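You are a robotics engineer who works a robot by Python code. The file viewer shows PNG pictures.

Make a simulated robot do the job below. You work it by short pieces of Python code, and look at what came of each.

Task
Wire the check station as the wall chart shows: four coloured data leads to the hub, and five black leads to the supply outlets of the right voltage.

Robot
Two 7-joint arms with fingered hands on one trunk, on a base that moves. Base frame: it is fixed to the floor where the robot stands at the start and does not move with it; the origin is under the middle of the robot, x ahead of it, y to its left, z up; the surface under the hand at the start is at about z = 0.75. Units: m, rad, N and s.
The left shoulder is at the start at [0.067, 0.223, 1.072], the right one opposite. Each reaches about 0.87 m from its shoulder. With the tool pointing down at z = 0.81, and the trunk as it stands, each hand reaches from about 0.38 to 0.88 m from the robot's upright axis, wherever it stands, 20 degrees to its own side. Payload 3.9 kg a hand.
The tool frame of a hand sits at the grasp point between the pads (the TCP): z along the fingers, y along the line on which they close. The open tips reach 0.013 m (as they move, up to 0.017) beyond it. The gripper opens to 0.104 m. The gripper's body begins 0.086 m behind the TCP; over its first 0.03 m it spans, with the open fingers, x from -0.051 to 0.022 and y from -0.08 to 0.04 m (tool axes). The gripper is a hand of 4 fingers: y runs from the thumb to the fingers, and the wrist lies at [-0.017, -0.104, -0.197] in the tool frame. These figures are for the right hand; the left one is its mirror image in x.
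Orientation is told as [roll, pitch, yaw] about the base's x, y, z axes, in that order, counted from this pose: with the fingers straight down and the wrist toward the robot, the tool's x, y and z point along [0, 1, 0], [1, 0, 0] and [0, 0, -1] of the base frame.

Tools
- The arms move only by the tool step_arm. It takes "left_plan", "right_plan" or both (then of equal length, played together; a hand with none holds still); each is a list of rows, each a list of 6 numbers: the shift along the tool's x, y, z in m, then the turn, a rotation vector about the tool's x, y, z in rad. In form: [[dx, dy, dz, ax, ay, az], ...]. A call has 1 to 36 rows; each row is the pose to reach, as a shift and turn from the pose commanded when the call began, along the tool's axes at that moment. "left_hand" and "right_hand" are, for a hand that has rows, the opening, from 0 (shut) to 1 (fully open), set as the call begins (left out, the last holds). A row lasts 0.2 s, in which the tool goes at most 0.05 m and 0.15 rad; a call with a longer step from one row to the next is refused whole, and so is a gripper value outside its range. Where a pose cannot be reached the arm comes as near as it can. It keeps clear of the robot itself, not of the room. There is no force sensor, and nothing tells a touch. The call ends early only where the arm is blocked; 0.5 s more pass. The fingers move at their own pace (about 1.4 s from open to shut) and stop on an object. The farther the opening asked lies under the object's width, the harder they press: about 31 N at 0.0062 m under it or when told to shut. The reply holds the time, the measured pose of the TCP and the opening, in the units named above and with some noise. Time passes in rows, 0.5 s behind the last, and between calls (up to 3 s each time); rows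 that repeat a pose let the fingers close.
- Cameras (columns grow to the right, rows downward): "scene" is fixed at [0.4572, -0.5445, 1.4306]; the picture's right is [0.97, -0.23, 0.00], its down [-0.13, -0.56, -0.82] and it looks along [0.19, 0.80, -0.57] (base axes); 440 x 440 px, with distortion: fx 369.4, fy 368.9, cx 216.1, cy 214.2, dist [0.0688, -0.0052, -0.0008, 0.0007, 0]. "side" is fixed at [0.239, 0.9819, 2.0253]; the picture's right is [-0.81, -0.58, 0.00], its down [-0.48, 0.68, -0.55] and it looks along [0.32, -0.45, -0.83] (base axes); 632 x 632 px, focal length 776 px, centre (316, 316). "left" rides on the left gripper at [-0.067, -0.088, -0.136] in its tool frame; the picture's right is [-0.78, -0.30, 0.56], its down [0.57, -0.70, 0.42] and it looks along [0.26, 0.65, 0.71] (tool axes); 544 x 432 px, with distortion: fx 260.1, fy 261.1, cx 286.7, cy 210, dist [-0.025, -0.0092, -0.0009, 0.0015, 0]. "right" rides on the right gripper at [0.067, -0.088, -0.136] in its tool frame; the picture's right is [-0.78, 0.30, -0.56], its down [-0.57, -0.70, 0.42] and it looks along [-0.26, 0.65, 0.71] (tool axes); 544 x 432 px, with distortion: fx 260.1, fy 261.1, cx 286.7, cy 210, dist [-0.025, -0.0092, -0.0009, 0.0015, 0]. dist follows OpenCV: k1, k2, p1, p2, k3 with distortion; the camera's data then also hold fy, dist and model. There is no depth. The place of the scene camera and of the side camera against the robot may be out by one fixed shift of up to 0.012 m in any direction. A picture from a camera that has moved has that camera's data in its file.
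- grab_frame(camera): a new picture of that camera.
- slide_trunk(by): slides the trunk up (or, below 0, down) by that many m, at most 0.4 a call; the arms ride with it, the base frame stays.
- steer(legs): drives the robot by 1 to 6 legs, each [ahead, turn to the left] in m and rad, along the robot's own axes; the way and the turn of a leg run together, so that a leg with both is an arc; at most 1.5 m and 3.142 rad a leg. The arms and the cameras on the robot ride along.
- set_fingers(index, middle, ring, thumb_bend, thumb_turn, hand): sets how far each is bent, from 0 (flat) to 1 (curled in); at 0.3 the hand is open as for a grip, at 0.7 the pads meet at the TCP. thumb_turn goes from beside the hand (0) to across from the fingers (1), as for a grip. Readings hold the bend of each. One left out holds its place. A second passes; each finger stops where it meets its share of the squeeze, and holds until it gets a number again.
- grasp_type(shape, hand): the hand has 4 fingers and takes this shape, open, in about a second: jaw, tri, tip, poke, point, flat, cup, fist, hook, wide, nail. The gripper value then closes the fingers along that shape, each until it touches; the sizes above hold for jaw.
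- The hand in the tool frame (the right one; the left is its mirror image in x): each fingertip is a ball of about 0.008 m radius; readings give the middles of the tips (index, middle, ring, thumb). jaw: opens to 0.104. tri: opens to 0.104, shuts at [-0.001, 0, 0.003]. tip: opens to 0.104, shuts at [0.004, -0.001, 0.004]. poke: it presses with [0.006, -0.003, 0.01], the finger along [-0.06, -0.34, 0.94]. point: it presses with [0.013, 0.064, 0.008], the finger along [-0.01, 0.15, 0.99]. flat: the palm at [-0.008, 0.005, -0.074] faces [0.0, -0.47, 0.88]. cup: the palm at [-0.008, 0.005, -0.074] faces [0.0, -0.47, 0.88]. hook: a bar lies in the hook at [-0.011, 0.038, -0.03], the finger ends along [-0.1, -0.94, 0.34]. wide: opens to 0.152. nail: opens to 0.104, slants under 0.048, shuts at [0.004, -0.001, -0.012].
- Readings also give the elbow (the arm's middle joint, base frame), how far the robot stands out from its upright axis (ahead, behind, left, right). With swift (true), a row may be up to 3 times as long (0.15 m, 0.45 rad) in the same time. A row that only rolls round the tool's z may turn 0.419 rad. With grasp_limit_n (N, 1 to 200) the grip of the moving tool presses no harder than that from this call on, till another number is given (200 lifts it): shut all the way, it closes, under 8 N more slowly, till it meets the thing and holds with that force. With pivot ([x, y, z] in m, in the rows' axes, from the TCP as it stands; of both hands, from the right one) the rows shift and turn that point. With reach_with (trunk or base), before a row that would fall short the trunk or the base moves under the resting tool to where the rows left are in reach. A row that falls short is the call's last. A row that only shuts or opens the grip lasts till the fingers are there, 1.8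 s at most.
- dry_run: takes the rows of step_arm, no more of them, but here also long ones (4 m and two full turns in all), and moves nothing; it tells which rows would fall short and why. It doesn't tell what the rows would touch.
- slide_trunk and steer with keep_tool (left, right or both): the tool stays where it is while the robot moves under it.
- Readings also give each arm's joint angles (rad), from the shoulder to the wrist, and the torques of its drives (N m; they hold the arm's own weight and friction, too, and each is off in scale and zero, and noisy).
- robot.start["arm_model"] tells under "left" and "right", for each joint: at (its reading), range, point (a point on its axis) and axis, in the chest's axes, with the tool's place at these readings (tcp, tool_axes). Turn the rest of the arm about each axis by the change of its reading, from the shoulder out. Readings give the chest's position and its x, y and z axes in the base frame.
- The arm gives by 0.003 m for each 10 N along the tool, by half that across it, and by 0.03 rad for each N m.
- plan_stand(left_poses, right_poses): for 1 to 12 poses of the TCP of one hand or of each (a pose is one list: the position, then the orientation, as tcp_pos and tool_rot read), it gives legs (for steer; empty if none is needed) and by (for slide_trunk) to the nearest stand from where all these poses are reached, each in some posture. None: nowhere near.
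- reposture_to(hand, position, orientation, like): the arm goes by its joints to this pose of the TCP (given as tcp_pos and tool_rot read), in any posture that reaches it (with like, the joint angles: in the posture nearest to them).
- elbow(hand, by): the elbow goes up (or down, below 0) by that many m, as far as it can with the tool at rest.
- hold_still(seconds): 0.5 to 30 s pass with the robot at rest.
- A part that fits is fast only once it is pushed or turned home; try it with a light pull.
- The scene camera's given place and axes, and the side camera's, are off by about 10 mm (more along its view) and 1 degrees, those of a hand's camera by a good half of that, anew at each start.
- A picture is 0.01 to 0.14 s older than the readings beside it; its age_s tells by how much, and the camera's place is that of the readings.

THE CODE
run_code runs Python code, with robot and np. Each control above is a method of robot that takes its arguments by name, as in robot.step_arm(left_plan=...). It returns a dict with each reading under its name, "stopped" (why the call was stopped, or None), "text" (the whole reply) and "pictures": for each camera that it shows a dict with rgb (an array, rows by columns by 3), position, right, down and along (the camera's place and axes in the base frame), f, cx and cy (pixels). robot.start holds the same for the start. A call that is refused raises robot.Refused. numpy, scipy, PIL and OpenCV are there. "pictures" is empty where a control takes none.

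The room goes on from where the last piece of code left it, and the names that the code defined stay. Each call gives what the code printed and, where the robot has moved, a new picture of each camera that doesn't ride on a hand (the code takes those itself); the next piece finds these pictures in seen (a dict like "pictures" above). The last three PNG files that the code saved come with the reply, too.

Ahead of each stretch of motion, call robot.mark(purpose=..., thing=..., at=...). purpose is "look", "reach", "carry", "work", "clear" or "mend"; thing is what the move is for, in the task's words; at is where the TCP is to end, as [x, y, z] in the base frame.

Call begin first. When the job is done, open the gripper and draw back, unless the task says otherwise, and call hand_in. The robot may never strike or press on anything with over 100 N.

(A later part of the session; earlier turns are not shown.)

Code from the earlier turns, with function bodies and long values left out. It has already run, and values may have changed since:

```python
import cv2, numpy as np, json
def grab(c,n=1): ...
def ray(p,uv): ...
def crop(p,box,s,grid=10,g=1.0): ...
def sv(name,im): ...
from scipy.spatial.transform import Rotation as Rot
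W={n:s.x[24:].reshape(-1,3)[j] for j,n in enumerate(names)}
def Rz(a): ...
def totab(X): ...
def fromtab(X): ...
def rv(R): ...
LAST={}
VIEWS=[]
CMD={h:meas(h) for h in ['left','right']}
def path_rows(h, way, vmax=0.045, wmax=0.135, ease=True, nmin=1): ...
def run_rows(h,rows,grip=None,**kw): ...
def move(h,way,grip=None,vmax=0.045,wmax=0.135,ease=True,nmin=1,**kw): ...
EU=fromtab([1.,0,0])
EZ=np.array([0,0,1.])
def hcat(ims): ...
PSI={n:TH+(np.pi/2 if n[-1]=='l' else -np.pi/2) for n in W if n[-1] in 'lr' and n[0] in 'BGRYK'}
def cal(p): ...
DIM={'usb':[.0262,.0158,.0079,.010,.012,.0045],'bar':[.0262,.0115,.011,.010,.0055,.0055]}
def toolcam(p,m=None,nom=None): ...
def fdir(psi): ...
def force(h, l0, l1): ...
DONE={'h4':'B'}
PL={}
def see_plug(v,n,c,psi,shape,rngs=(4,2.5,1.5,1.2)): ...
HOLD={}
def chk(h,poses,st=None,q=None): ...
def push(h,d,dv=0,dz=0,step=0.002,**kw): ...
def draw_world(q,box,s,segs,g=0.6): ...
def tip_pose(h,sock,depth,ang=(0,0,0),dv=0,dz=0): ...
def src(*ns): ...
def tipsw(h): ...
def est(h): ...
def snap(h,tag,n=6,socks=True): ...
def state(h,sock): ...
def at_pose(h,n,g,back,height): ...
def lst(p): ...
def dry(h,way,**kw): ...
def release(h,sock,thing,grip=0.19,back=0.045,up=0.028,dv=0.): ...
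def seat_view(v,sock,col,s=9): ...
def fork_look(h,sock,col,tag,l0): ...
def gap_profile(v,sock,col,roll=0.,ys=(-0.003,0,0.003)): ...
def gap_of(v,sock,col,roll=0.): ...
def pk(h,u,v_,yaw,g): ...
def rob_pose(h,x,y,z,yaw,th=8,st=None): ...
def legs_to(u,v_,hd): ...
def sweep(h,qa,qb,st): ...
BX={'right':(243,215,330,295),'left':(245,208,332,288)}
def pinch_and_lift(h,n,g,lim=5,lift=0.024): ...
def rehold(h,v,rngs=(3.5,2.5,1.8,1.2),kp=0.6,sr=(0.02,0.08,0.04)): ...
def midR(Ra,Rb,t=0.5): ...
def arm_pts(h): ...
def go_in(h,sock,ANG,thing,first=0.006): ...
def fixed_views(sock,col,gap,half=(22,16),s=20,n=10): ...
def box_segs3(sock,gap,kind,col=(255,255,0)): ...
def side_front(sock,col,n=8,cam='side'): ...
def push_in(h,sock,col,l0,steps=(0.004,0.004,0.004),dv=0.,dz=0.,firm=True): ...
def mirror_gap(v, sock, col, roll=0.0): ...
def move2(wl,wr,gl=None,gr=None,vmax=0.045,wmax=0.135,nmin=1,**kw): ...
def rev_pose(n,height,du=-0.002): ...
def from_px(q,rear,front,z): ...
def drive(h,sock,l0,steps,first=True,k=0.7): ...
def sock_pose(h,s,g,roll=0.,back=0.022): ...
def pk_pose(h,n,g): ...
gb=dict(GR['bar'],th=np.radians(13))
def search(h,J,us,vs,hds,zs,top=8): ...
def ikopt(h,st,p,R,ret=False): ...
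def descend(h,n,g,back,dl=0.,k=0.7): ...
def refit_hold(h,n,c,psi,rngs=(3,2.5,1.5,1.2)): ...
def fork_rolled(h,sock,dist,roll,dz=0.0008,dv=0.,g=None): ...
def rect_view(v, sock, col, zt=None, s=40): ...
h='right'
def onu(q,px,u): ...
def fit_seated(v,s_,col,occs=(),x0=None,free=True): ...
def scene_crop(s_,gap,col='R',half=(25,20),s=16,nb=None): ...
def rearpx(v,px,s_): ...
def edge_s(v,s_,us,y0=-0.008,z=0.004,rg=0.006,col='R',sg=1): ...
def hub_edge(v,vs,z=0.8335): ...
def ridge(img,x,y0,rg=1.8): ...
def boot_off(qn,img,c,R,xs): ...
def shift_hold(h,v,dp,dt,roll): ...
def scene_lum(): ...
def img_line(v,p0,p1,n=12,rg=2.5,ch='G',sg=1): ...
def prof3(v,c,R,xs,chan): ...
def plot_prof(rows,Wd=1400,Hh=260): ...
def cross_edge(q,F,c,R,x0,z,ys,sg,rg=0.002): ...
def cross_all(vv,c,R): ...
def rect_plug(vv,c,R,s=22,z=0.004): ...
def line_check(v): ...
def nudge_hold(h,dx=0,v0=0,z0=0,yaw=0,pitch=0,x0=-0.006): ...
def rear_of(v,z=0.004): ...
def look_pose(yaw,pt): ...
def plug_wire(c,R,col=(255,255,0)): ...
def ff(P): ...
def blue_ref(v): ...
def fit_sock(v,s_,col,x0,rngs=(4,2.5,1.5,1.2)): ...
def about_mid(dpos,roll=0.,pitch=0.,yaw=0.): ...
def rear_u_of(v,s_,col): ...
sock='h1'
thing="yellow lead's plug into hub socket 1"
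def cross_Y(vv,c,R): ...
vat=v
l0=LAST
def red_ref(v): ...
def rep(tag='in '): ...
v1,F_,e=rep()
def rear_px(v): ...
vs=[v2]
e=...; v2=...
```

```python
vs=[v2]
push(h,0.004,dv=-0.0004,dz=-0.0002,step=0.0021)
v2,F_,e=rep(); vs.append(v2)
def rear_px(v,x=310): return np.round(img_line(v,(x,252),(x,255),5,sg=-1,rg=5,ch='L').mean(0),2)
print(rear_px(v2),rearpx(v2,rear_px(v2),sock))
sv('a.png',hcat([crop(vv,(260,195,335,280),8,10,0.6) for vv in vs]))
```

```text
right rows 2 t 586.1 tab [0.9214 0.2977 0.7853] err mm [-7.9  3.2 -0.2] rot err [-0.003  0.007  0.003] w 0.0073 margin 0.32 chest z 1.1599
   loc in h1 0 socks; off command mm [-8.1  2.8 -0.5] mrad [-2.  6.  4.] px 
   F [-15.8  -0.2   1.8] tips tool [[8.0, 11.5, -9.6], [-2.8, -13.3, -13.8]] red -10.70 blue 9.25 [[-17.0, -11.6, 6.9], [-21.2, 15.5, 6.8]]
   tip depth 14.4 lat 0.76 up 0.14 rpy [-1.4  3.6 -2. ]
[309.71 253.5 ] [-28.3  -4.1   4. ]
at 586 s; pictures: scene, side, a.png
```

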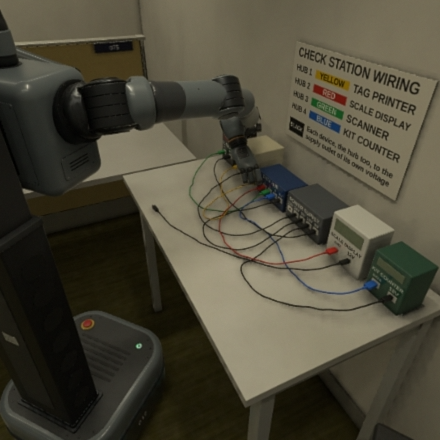

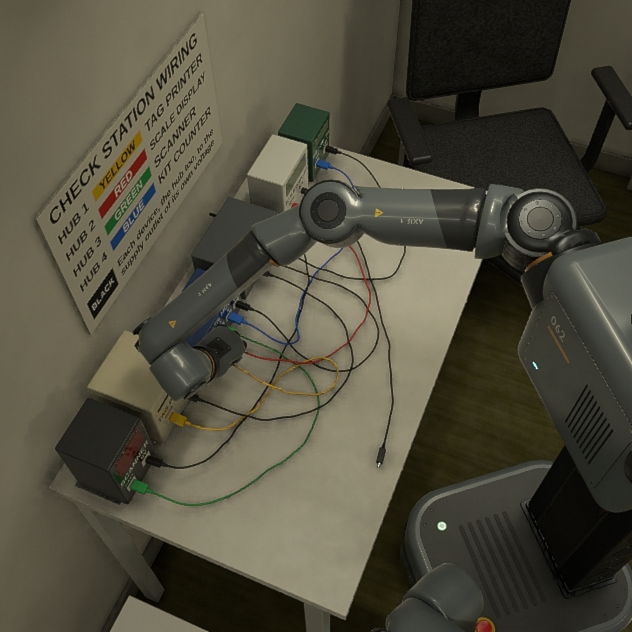

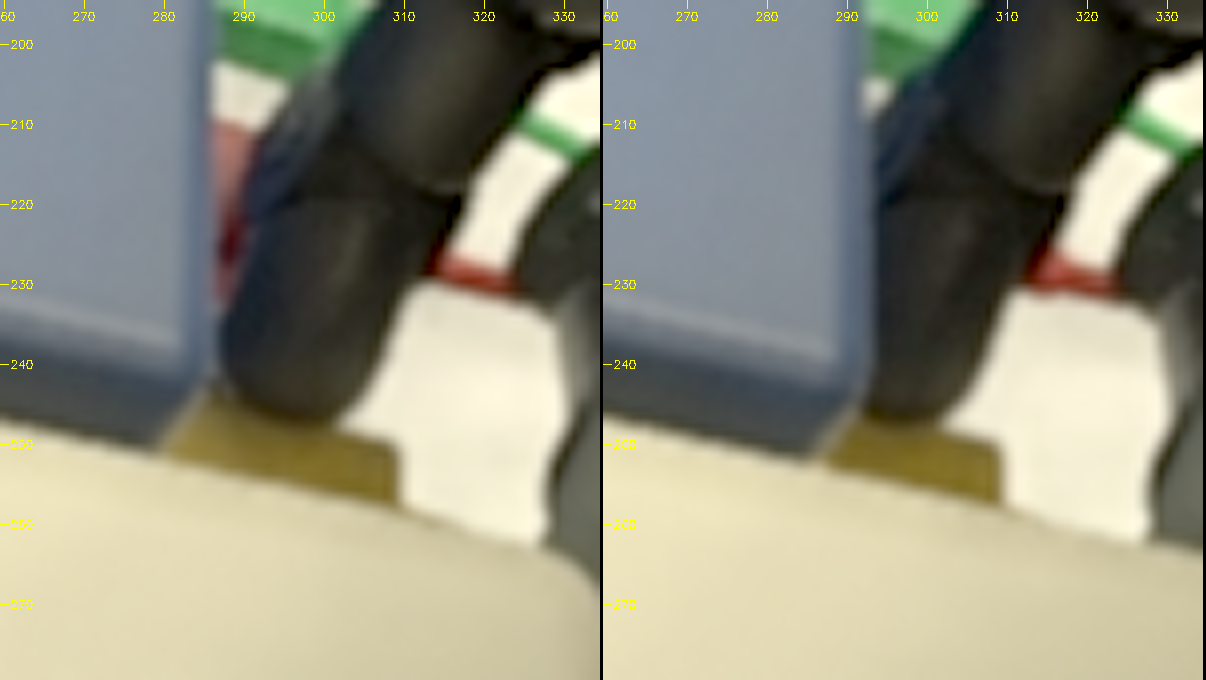

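```python
push(h,0.0015,dv=-0.0003,step=0.0021); v2,F_,e=rep(); print(rear_px(v2),rearpx(v2,rear_px(v2),sock))
d=(CMD[h][0]-est(h)[0])@EU+0.0005; push(h,-d,dv=0.0004,step=0.004); DONE[sock]='Y'
p0,Ra=CMD[h]; robot.mark(purpose='clear',thing="yellow lead's plug in hub socket 1",at=lst(p0-EU*0.062+EZ*0.03))
run_rows(h,[[0.]*6],grip=0.15,grasp_limit_n=14)
move(h,[(p0+EZ*0.004,Ra),(p0-EU*0.006+EZ*0.016,Ra),(p0-EU*0.064+EZ*0.03,Ra)],grip=0.185,vmax=0.02)
v=snap(h,'after '+sock,15); vafter1=v
for s_,col in (('h1','Y'),('h2','R'),('h3','G'),('h4','B'),('hP','K'),('prP','K')): 
    try: mirror_gap(v,s_,col); gap_of(v,s_,col)
    except Exception as ex: print(s_,ex)
for s_,col in (('h1','Y'),('h2','R'),('h3','G'),('h4','B')): _=fit_sock(v,s_,col,[0.009,0,0,0,-0.02,0.0])
sv('a.png',crop(v,(120,130,260,300),6,10,0.6)); sv('b.png',hcat([rect_view(v,s_,col,s=18) for s_,col in (('h1','Y'),('h2','R'),('h3','G'),('h4','B'))]))
```

```text
right rows 1 t 586.8 tab [0.9228 0.2964 0.7847] err mm [-8.   2.2 -0.8] rot err [-0.003  0.005  0.004] w 0.007 margin 0.32 chest z 1.1599
   loc in h1 0 socks; off command mm [-8.   2.  -0.7] mrad [-3.  5.  4.] px 
   F [-12.9  -1.1   0.8] tips tool [[8.0, 11.5, -9.6], [-4.4, -14.1, -13.5]] red -10.00 blue 9.85 [[-15.3, -12.7, 6.8], [-20.8, 15.5, 5.9]]
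   tip depth 16.1 lat -0.35 up 0.07 rpy [-1.5  3.5 -2. ]
[311.79 253.5 ] [-28.2  -5.5   4. ]
right rows 3 t 588.0 tab [0.9247 0.2964 0.7858] err mm [2.3 1.8 0.3] rot err [-0.001  0.001  0.006] w 0.0062 margin 0.32 chest z 1.1616
right rows 1 t 589.0 tab [0.9203 0.2973 0.7847] err mm [-2.1  2.7 -0.8] rot err [-0.001  0.001  0.004] w 0.0176 margin 0.32 chest z 1.1612
right rows 6 t 590.7 tab [0.8575 0.2962 0.8145] err mm [-0.9  1.6 -1. ] rot err [-0.001  0.001  0.003] w 0.0202 margin 0.26 chest z 1.1612
   loc after h1 0 socks; off command mm [-1.8  1.3 -1.2] mrad [-0.  2.  3.] px 
   h1: front 1.0 mirror -0.9 view 7.6 deg -> gap 0.61
   h1 front 1.0 rear 28.4
   h2: front 1.0 mirror -1.2 view 7.6 deg -> gap 0.76
   h2 front 0.8 rear 28.0
   h3: front 1.8 mirror -1.3 view 7.6 deg -> gap 1.21
   h3 front 1.4 rear 29.2
   h4: front 1.4 mirror -1.4 view 7.6 deg -> gap 1.06
   h4 front 1.2 rear 28.8
   hP: front 1.3 mirror -0.8 view 7.6 deg -> gap 0.81
   hP front 1.4 rear 27.6
   prP: front 0.8 mirror -1.2 view 7.6 deg -> gap 0.76
   prP front 0.8 rear 28.0
after h1 tip [8.8 0.  0.3] rpy [-9.6  2.2 -3.5] [(101, 0.08)] rear [-27.8   2.2   1.7]
after h1 tip [ 9.1 -0.2  0.3] rpy [-1.8  1.  -1.9] [(87, 0.09)] rear [-27.6   1.    0.9]
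after h1 tip [8.5 0.1 1.7] rpy [ 0.8 -3.8 -1.3] [(78, 0.08)] rear [-28.1   1.   -0.7]
after h1 tip [ 8.8 -0.1  0.9] rpy [ 2.2 -2.7 -1.6] [(69, 0.07)] rear [-27.9   0.9  -0.8]
at 591 s; pictures: scene, side, a.png, b.png
```

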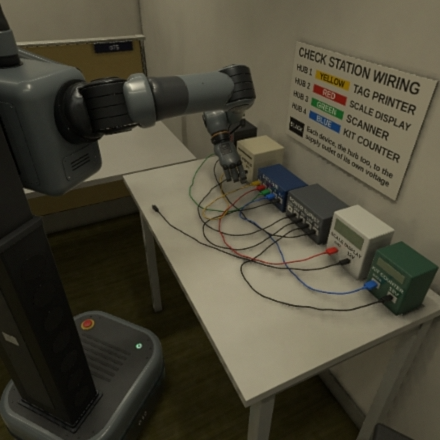

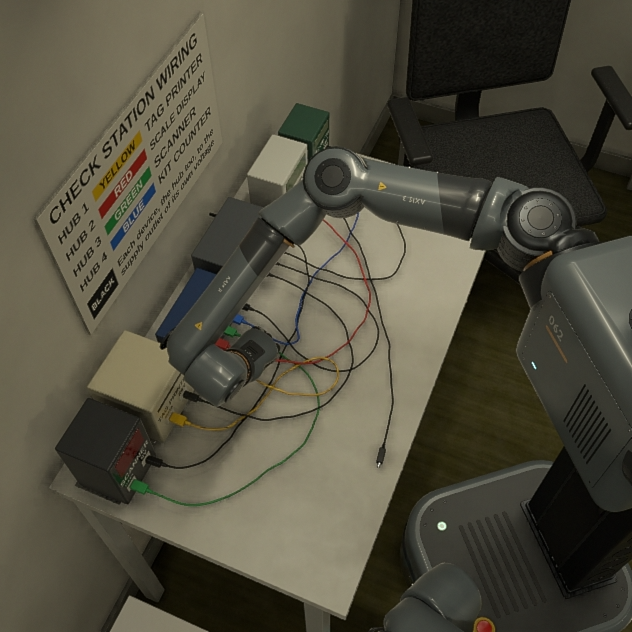

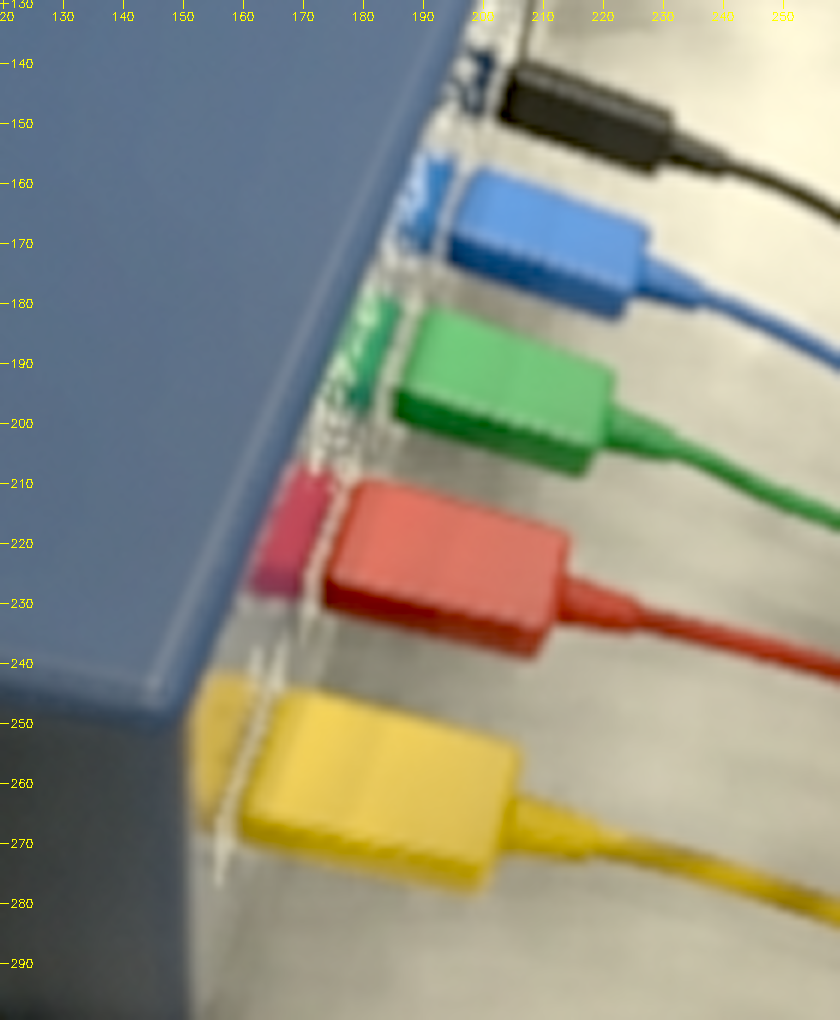

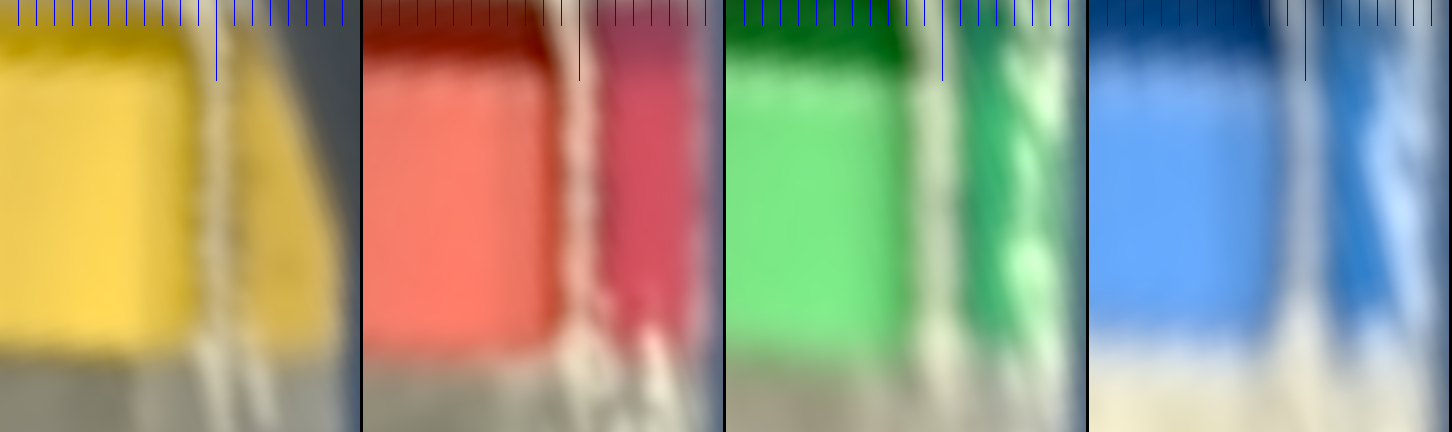

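```python
Vb=[x for x in VIEWS if x['tag']=='before prP'][-1]; tc=toolcam(Vb)
for px in ((280,322),(305,335),(335,342)):
    d=np.ravel(ray(tc,np.array(px,float))); print(np.round((tc['position']+(0-tc['position'][0])/d[0]*d)*1e3,1))
n='K5l'; sock='p1'; g=dict(gb,press=0.0082)
ps=grab('side',12); qs=cal(dict(ps,cam='side',hand=None)); dm=DIM['bar']; c_,R_=W[n],Rz(PSI[n]); P=[c_+R_@np.array([x*dm[0]/2,y*dm[1]/2,dm[2]/2]) for x,y in ((-1,-1),(1,-1),(1,1),(-1,1))]
sv('c.png',draw_world(qs,(360,435,400,475),14,[(P[i],P[(i+1)%4],(0,0,255)) for i in range(4)]))
PL[n]=(W[n]+fdir(PSI[n])*0.0008,PSI[n]); Pk=at_pose(h,n,g,0.009,0.029); p0,Ra=CMD[h]
way=[(fromtab([0.78,0.30,0.835]),midR(Ra,Pk[1],0.27)),(fromtab([0.62,0.33,0.82]),midR(Ra,Pk[1],0.86)),Pk]
print(chk(h,way)); rr=robot.dry_run(right_plan=path_rows(h,way)); print(rr['text'][:30])
# wrist and elbow against the robot's own body
for p_,R_ in way: print(np.round(totab(p_+R_@np.array([-0.017,-0.104,-0.197])),3))
```

```text
[  0.  -42.5  -8.5]
[  0.  -52.  -35.4]
[  0.  -56.6 -56.6]
[0.36, 0.17, 0.24]
every row is in reach
right fi
[0.7   0.401 1.018]
[0.499 0.316 1.007]
[0.468 0.296 0.953]
at 591 s; pictures: scene, side, c.png
```

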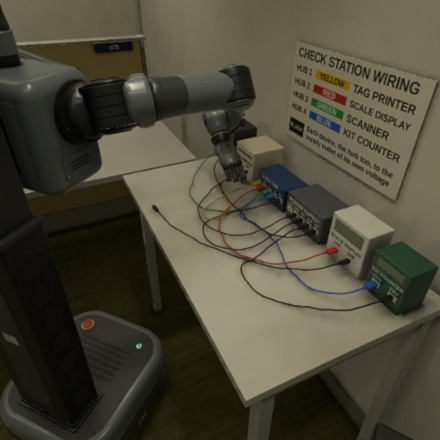

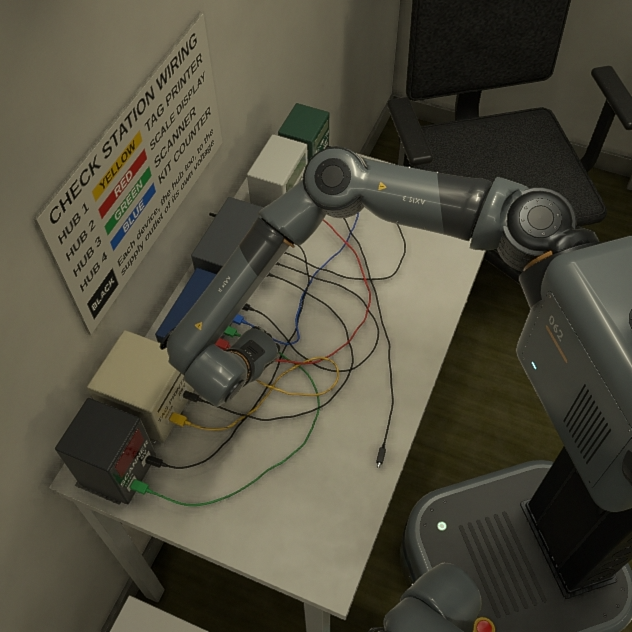

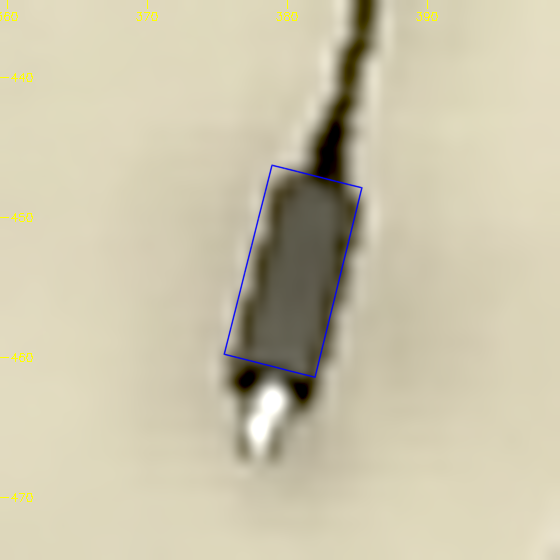

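```python
print(h,n,sock,g,PL[n])
print([np.round(totab(p[0]),4) for p in way])
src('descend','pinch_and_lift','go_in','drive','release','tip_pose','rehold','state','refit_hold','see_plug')
```

```text
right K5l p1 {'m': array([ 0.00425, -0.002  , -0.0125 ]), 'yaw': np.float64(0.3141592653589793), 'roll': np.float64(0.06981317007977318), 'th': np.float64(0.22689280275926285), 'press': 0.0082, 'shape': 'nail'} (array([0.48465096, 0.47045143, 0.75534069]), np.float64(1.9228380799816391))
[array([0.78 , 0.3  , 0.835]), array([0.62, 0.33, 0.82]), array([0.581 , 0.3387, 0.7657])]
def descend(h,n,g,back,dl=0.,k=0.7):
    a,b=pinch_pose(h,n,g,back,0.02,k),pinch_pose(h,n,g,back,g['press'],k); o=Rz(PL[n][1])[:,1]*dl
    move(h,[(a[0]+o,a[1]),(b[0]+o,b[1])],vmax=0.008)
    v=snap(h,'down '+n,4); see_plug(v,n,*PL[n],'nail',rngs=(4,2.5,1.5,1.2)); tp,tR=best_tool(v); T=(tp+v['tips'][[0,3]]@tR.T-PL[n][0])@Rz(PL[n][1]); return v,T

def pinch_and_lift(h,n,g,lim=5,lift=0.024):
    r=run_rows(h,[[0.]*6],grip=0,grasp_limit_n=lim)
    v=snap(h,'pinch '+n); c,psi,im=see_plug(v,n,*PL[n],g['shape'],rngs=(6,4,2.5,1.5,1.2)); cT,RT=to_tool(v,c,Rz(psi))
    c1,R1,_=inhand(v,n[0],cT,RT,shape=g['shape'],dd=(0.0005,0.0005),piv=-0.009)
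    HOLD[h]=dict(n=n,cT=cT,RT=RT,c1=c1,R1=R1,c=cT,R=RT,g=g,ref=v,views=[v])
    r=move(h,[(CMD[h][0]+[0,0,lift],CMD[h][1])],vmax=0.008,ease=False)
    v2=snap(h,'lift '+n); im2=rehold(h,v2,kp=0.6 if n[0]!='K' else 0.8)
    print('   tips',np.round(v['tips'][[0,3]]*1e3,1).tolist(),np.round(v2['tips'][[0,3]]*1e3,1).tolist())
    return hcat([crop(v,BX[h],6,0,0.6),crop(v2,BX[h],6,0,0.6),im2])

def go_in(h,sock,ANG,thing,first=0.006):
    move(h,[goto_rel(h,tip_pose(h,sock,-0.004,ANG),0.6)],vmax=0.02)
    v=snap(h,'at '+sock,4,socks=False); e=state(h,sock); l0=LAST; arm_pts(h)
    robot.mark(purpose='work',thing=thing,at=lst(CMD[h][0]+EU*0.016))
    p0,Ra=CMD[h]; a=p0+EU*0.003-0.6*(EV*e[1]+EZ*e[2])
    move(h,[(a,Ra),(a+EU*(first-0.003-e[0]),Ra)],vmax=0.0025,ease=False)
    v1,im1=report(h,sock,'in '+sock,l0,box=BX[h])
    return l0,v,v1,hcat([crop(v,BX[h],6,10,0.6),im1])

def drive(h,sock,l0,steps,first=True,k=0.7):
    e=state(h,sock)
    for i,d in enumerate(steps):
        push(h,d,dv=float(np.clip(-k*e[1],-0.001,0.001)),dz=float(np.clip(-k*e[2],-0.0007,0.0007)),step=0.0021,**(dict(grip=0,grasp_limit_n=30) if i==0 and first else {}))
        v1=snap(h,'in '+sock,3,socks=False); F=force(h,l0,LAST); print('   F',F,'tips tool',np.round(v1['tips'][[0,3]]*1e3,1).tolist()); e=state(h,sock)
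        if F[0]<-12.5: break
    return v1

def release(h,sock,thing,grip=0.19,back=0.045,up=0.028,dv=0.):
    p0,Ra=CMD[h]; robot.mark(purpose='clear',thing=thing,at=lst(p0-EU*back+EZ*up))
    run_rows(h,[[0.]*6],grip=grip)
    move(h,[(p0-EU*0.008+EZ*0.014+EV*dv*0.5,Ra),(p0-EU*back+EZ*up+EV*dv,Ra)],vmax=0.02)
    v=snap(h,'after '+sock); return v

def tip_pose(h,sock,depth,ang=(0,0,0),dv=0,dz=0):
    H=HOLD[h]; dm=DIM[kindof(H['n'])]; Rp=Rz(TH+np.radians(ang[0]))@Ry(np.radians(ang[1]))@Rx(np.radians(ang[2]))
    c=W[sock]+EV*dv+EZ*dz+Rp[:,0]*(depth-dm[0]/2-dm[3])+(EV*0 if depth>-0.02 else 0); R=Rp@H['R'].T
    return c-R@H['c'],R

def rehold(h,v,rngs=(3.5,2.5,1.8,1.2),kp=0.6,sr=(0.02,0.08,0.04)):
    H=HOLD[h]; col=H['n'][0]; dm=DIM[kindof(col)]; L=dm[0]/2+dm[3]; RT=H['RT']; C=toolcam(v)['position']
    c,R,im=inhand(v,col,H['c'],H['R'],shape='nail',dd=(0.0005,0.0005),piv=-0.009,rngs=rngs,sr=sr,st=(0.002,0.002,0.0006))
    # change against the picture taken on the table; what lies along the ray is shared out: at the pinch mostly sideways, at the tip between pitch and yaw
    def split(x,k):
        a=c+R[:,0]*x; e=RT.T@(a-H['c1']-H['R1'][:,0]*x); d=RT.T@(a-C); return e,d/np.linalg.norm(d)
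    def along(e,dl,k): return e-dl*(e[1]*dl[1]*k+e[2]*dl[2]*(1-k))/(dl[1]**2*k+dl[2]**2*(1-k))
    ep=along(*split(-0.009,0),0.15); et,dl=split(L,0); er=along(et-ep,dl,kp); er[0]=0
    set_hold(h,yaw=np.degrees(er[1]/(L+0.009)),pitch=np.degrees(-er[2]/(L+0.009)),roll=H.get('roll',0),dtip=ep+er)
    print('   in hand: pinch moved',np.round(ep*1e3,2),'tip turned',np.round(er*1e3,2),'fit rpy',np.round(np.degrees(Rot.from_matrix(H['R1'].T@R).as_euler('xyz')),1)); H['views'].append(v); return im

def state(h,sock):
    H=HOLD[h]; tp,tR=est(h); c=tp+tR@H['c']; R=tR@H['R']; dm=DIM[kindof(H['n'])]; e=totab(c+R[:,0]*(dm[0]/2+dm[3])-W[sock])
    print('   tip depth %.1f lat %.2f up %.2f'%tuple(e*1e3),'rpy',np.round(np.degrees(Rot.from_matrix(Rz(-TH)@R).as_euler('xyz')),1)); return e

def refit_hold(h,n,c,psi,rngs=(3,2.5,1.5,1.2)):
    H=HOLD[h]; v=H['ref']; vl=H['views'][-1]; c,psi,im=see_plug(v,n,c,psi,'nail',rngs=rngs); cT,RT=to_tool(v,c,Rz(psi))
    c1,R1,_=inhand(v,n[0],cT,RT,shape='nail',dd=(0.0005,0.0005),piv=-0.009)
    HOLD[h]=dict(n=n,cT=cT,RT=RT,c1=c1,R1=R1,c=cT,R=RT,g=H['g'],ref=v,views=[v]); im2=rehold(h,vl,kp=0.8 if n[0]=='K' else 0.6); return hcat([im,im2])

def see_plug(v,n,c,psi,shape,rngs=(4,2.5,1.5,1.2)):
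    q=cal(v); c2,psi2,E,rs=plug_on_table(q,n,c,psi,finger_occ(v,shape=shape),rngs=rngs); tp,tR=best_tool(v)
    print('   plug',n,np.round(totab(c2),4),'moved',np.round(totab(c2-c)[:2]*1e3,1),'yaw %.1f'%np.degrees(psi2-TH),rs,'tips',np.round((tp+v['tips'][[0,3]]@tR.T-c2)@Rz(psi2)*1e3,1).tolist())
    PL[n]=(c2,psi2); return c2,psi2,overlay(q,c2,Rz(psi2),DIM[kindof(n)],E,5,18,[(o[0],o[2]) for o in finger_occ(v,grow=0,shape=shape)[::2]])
at 591 s; pictures: none, as the robot has not moved
```

```python
robot.mark(purpose='reach',thing="scale's black lead, free plug",at=lst(way[-1][0]))
r=move(h,way,grip=0.2)
v=snap(h,'above '+n)
c,psi,im=see_plug(v,n,*PL[n],'nail',rngs=(6,4,2.5,1.5,1.2))
sv('a.png',hcat([crop(v,BX[h],6,0,0.6),im]))
```

```text
right rows 14 t 594.0 tab [0.5786 0.3393 0.7656] err mm [-2.5  0.7 -0.1] rot err [-0.002  0.003  0.001] w 0.0202 margin 0.19 chest z 1.1634
   loc above K5l 0 socks; off command mm [-1.9  0.1  0. ] mrad [-1.  4.  0.] px 
   plug K5l [0.5775 0.3474 0.7553] moved [-0.7 -1.7] yaw 97.2 (62, 0.06, [0.8, -0.4]) tips [[-8.3, -18.3, 23.1], [-5.4, 18.0, 22.3]]
at 594 s; pictures: scene, side, a.png
```

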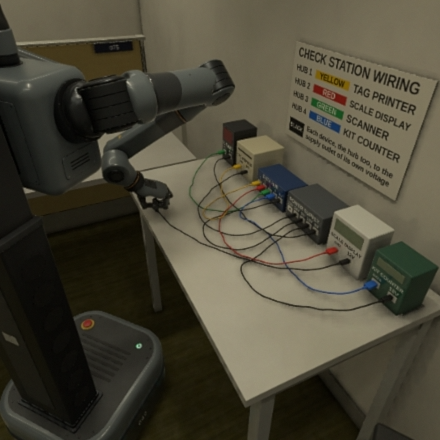

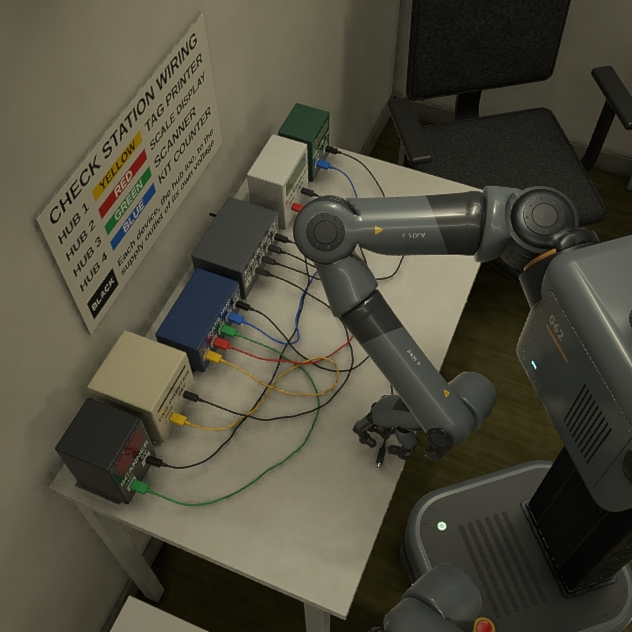

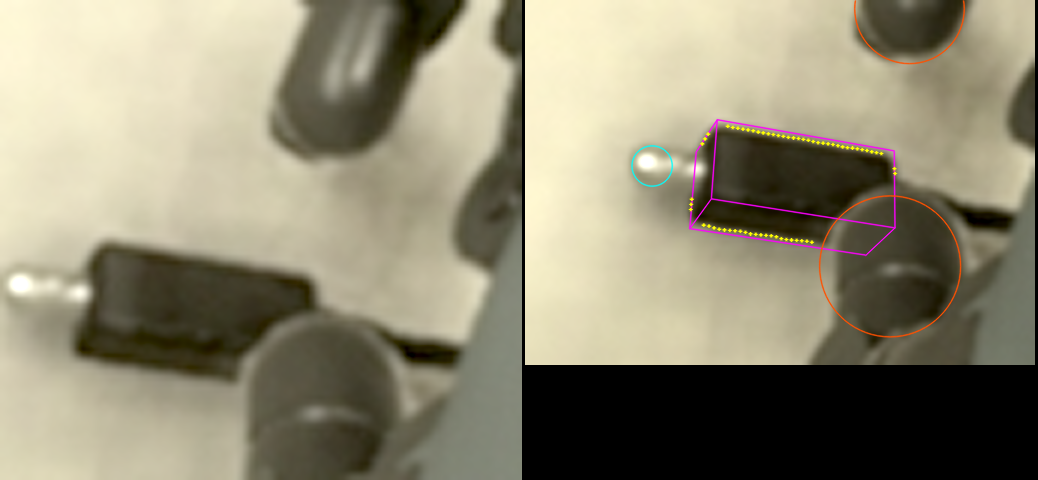

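```python
v,T=descend(h,n,g,0.0085,dl=0.0004,k=0.65)
print(np.round(T*1e3,1))
sv('a.png',crop(v,BX[h],6,0,0.6))
```

```text
right rows 4 t 595.2 tab [0.5792 0.338  0.7453] err mm [-1.9  0.6  0.4] rot err [-0.002  0.004  0.006] w 0.0204 margin 0.24 chest z 1.1635
   loc down K5l 0 socks; off command mm [-1.9  0.1  0.9] mrad [-2.  4.  5.] px 
   plug K5l [0.5776 0.3476 0.7553] moved [0.1 0.2] yaw 97.6 (71, 0.05, [0.9, -0.5]) tips [[-9.7, -17.9, 3.1], [-7.8, 18.0, 4.2]]
[[ -9.7 -17.9   3.1]
 [ -7.8  18.    4.2]]
at 595 s; pictures: scene, side, a.png
```

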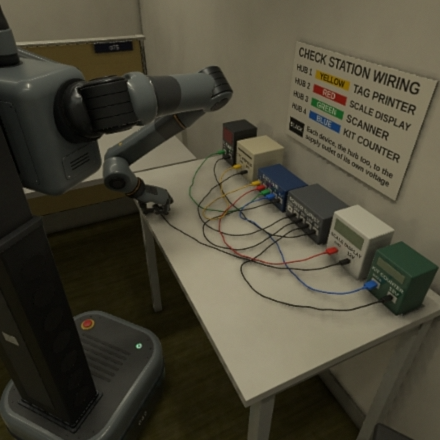

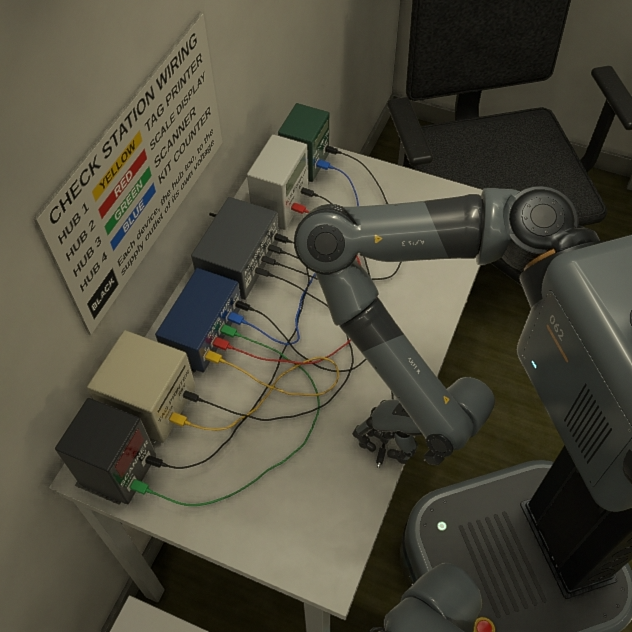

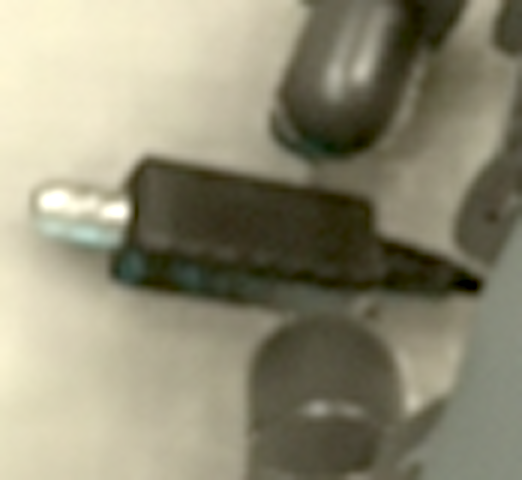

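```python
robot.mark(purpose='carry',thing="scale's black lead to the 12 V outlet",at=lst(W[sock]-EU*0.035))
im=pinch_and_lift(h,n,g)
sv('a.png',im)
H=HOLD[h]; print(np.round(H['c']*1e3,1))
```

```text
right rows 1 t 595.9 tab [0.5799 0.3377 0.7464] err mm [-1.1  0.3  1.5] rot err [-0.002  0.005  0.006] w 0.0104 margin 0.24 chest z 1.1634
   loc pinch K5l 0 socks; off command mm [-2.1  0.2  1.4] mrad [-2.  5.  5.] px 
   plug K5l [0.5772 0.3476 0.7553] moved [-0.4  0. ] yaw 98.4 (46, 0.05, [0.6, -0.4]) tips [[-8.9, -12.0, 3.7], [-7.7, 13.9, 4.1]]
pinch K5l shift mm [ 0.   -0.01  0.  ] rot deg [-0.1  0.1 -0. ] dim [ 0.2 -0.9] [(46, 0.05)] tip moved [-0.01 -0.03 -0.07]
right rows 4 t 597.1 tab [0.5801 0.3382 0.7679] err mm [-0.9  0.8 -1. ] rot err [-0.004  0.004  0.006] w 0.0069 margin 0.19 chest z 1.1634
   loc lift K5l 0 socks; off command mm [-1.9 -0.1 -0.9] mrad [-5.  4.  4.] px 
lift K5l shift mm [-0.02  0.97 -0.01] rot deg [-0.1  1.7  0.5] dim [ 0.4 -1. ] [(49, 0.06)] tip moved [-0.12  1.25 -0.94]
   in hand: pinch moved [-0.13  0.95 -0.09] tip turned [ 0.    0.36 -0.73] fit rpy [0.  1.5 0.5]
   tips [[7.8, 10.6, -11.3], [1.0, -14.4, -13.2]] [[8.0, 8.8, -12.7], [-0.5, -14.8, -13.0]]
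[11.  -4.5 -6.4]
at 597 s; pictures: scene, side, a.png
```

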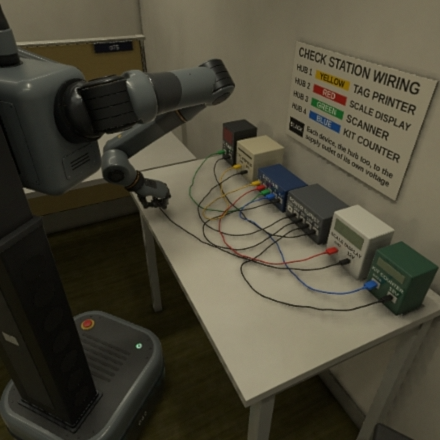

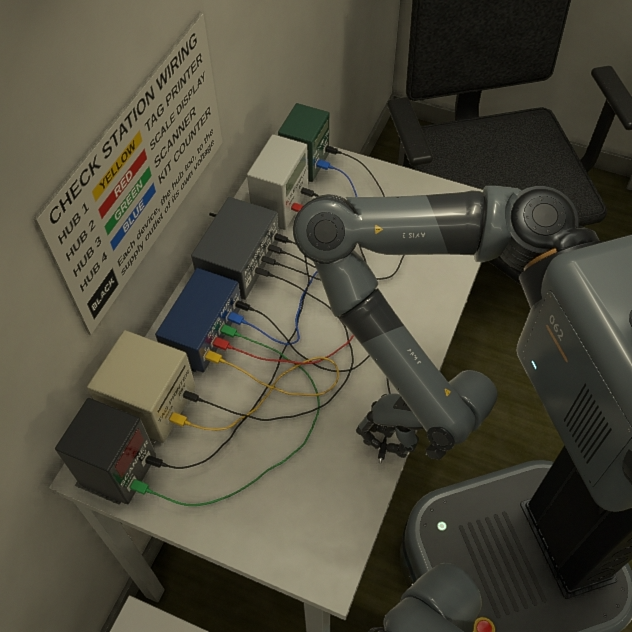

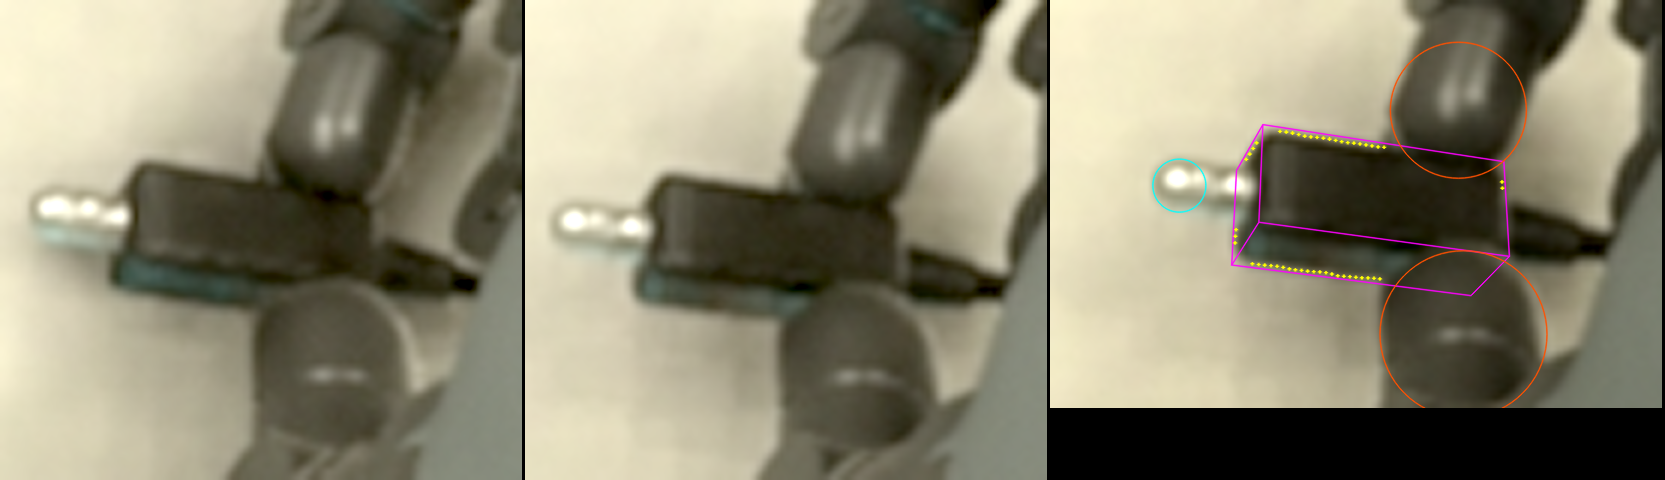

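```python
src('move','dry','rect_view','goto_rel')
ANG=(0,0,-14.5)
p0,Ra=CMD[h]
pe,Re=tip_pose(h,sock,-0.06,ANG,dz=0.002)
print(np.round(totab(p0),4),np.round(totab(pe),4))
sc=grab('scene'); 
sv('a.png',crop(sc,(130,150,400,330),4,0,0.8))
```

```text
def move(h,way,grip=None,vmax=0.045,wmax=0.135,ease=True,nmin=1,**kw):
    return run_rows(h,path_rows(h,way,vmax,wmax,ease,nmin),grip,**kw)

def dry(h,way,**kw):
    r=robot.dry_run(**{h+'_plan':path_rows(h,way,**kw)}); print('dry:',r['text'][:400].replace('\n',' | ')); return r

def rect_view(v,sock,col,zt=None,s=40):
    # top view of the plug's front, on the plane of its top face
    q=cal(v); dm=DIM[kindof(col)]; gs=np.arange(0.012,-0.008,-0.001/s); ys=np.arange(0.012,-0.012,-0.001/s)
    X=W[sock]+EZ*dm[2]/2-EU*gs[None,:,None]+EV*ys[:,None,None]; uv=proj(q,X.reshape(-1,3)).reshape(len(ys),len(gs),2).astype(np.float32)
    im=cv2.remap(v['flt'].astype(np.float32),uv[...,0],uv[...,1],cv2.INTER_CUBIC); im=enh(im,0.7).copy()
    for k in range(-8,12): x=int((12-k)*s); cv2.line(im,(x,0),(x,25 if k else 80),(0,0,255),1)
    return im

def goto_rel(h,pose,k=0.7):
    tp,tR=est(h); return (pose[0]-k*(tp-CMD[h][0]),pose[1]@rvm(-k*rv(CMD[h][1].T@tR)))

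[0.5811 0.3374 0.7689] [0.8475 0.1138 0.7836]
at 597 s; pictures: a.png
```

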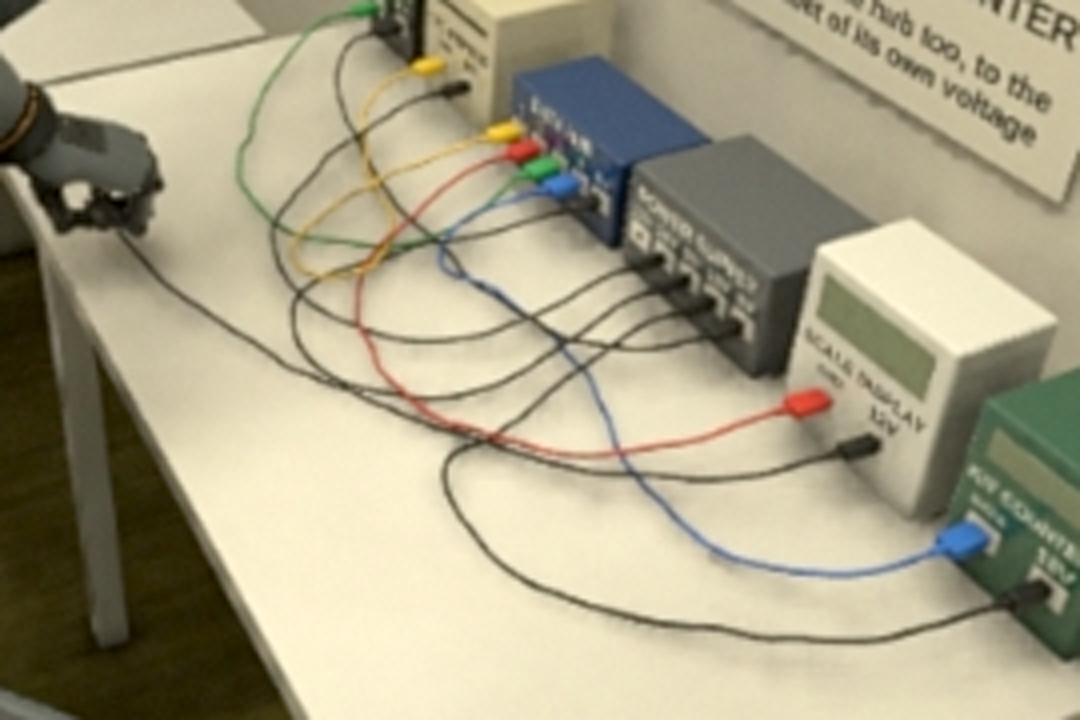

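```python
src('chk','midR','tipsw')
p0,Ra=CMD[h]
from scipy.spatial.transform import Slerp
sl=Slerp([0,1],Rot.from_matrix([Ra,Re]))
pts=[(0.605,0.30,0.805),(0.67,0.215,0.832),(0.76,0.14,0.83),(0.825,0.116,0.80)]
fr=[0.12,0.45,0.82,1.0]
way=[(fromtab(np.array(p)),sl(f).as_matrix()) for p,f in zip(pts,fr)]+[(pe,Re)]
r=dry(h,way,vmax=0.035)
print(np.round(np.degrees(np.linalg.norm(rv(Ra.T@Re))),1), len(path_rows(h,way,vmax=0.035)))
# full pose at home, too
r=robot.dry_run(**{h+'_plan':path_rows(h,way+[tip_pose(h,sock,0.015,ANG)],vmax=0.05)}); print(r['text'][:300])
```

```text
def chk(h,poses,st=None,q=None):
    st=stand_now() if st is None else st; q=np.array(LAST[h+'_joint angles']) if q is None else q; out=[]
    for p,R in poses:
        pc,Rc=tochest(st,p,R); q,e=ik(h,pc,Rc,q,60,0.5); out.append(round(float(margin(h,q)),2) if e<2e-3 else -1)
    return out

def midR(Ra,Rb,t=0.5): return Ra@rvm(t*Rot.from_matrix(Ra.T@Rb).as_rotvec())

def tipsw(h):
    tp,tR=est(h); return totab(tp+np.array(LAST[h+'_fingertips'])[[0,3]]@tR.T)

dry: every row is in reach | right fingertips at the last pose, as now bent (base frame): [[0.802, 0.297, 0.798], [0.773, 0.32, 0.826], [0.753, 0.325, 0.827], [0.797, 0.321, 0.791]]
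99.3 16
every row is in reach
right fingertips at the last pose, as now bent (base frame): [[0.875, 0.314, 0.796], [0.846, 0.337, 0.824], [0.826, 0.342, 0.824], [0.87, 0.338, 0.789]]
at 597 s; pictures: scene, side
```

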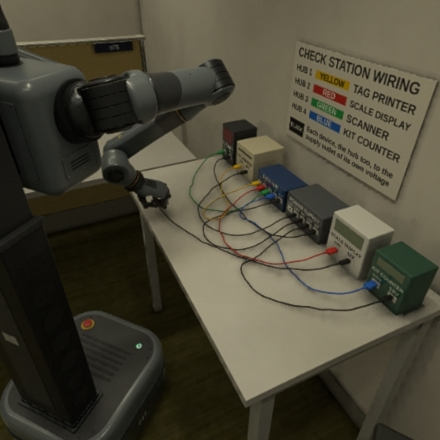

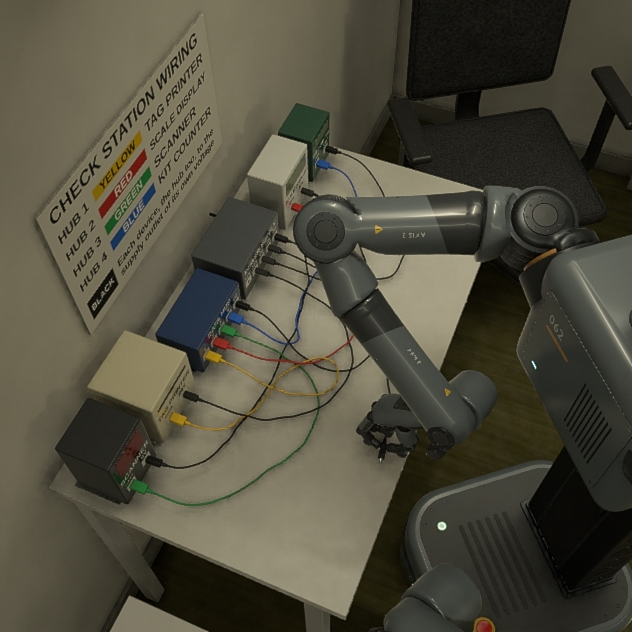

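```python
r=move(h,way,grip=0,grasp_limit_n=14,vmax=0.035)
v=snap(h,'before '+sock)
im=rehold(h,v,kp=0.8,rngs=(5,3.5,2.5,1.8,1.2)); e=state(h,sock)
print(np.round(v['tips'][[0,3]]*1e3,1).tolist())
sv('a.png',hcat([crop(v,BX[h],6,0,0.6),im]))
sv('b.png',crop(v,(0,0,544,432),2,0,0.7))
```

```text
right rows 16 t 600.8 tab [0.8466 0.1156 0.7809] err mm [-0.9  1.8 -2.7] rot err [0.    0.003 0.002] w 0.0057 margin 0.36 chest z 1.1634
    p1(x) [-0.1  0.1]
   loc before p1 0 socks; off command mm [-0.6  1.  -2.3] mrad [-0.  3.  1.] px 
before p1 shift mm [ 0.07 -0.17  0.03] rot deg [-0.1 -1.3 -1.4] dim [ 0.3 -0.7] [(46, 0.04)] tip moved [ 0.12 -0.98  0.74]
   in hand: pinch moved [ 0.01  0.79 -0.07] tip turned [ 0.   -0.22  0.46] fit rpy [-0.  -0.1 -0.8]
   tip depth -60.5 lat 0.67 up 0.97 rpy [-14.5  -2.2  -0.4]
[[8.2, 9.2, -10.7], [-0.3, -13.8, -13.6]]
at 601 s; pictures: scene, side, a.png, b.png
```

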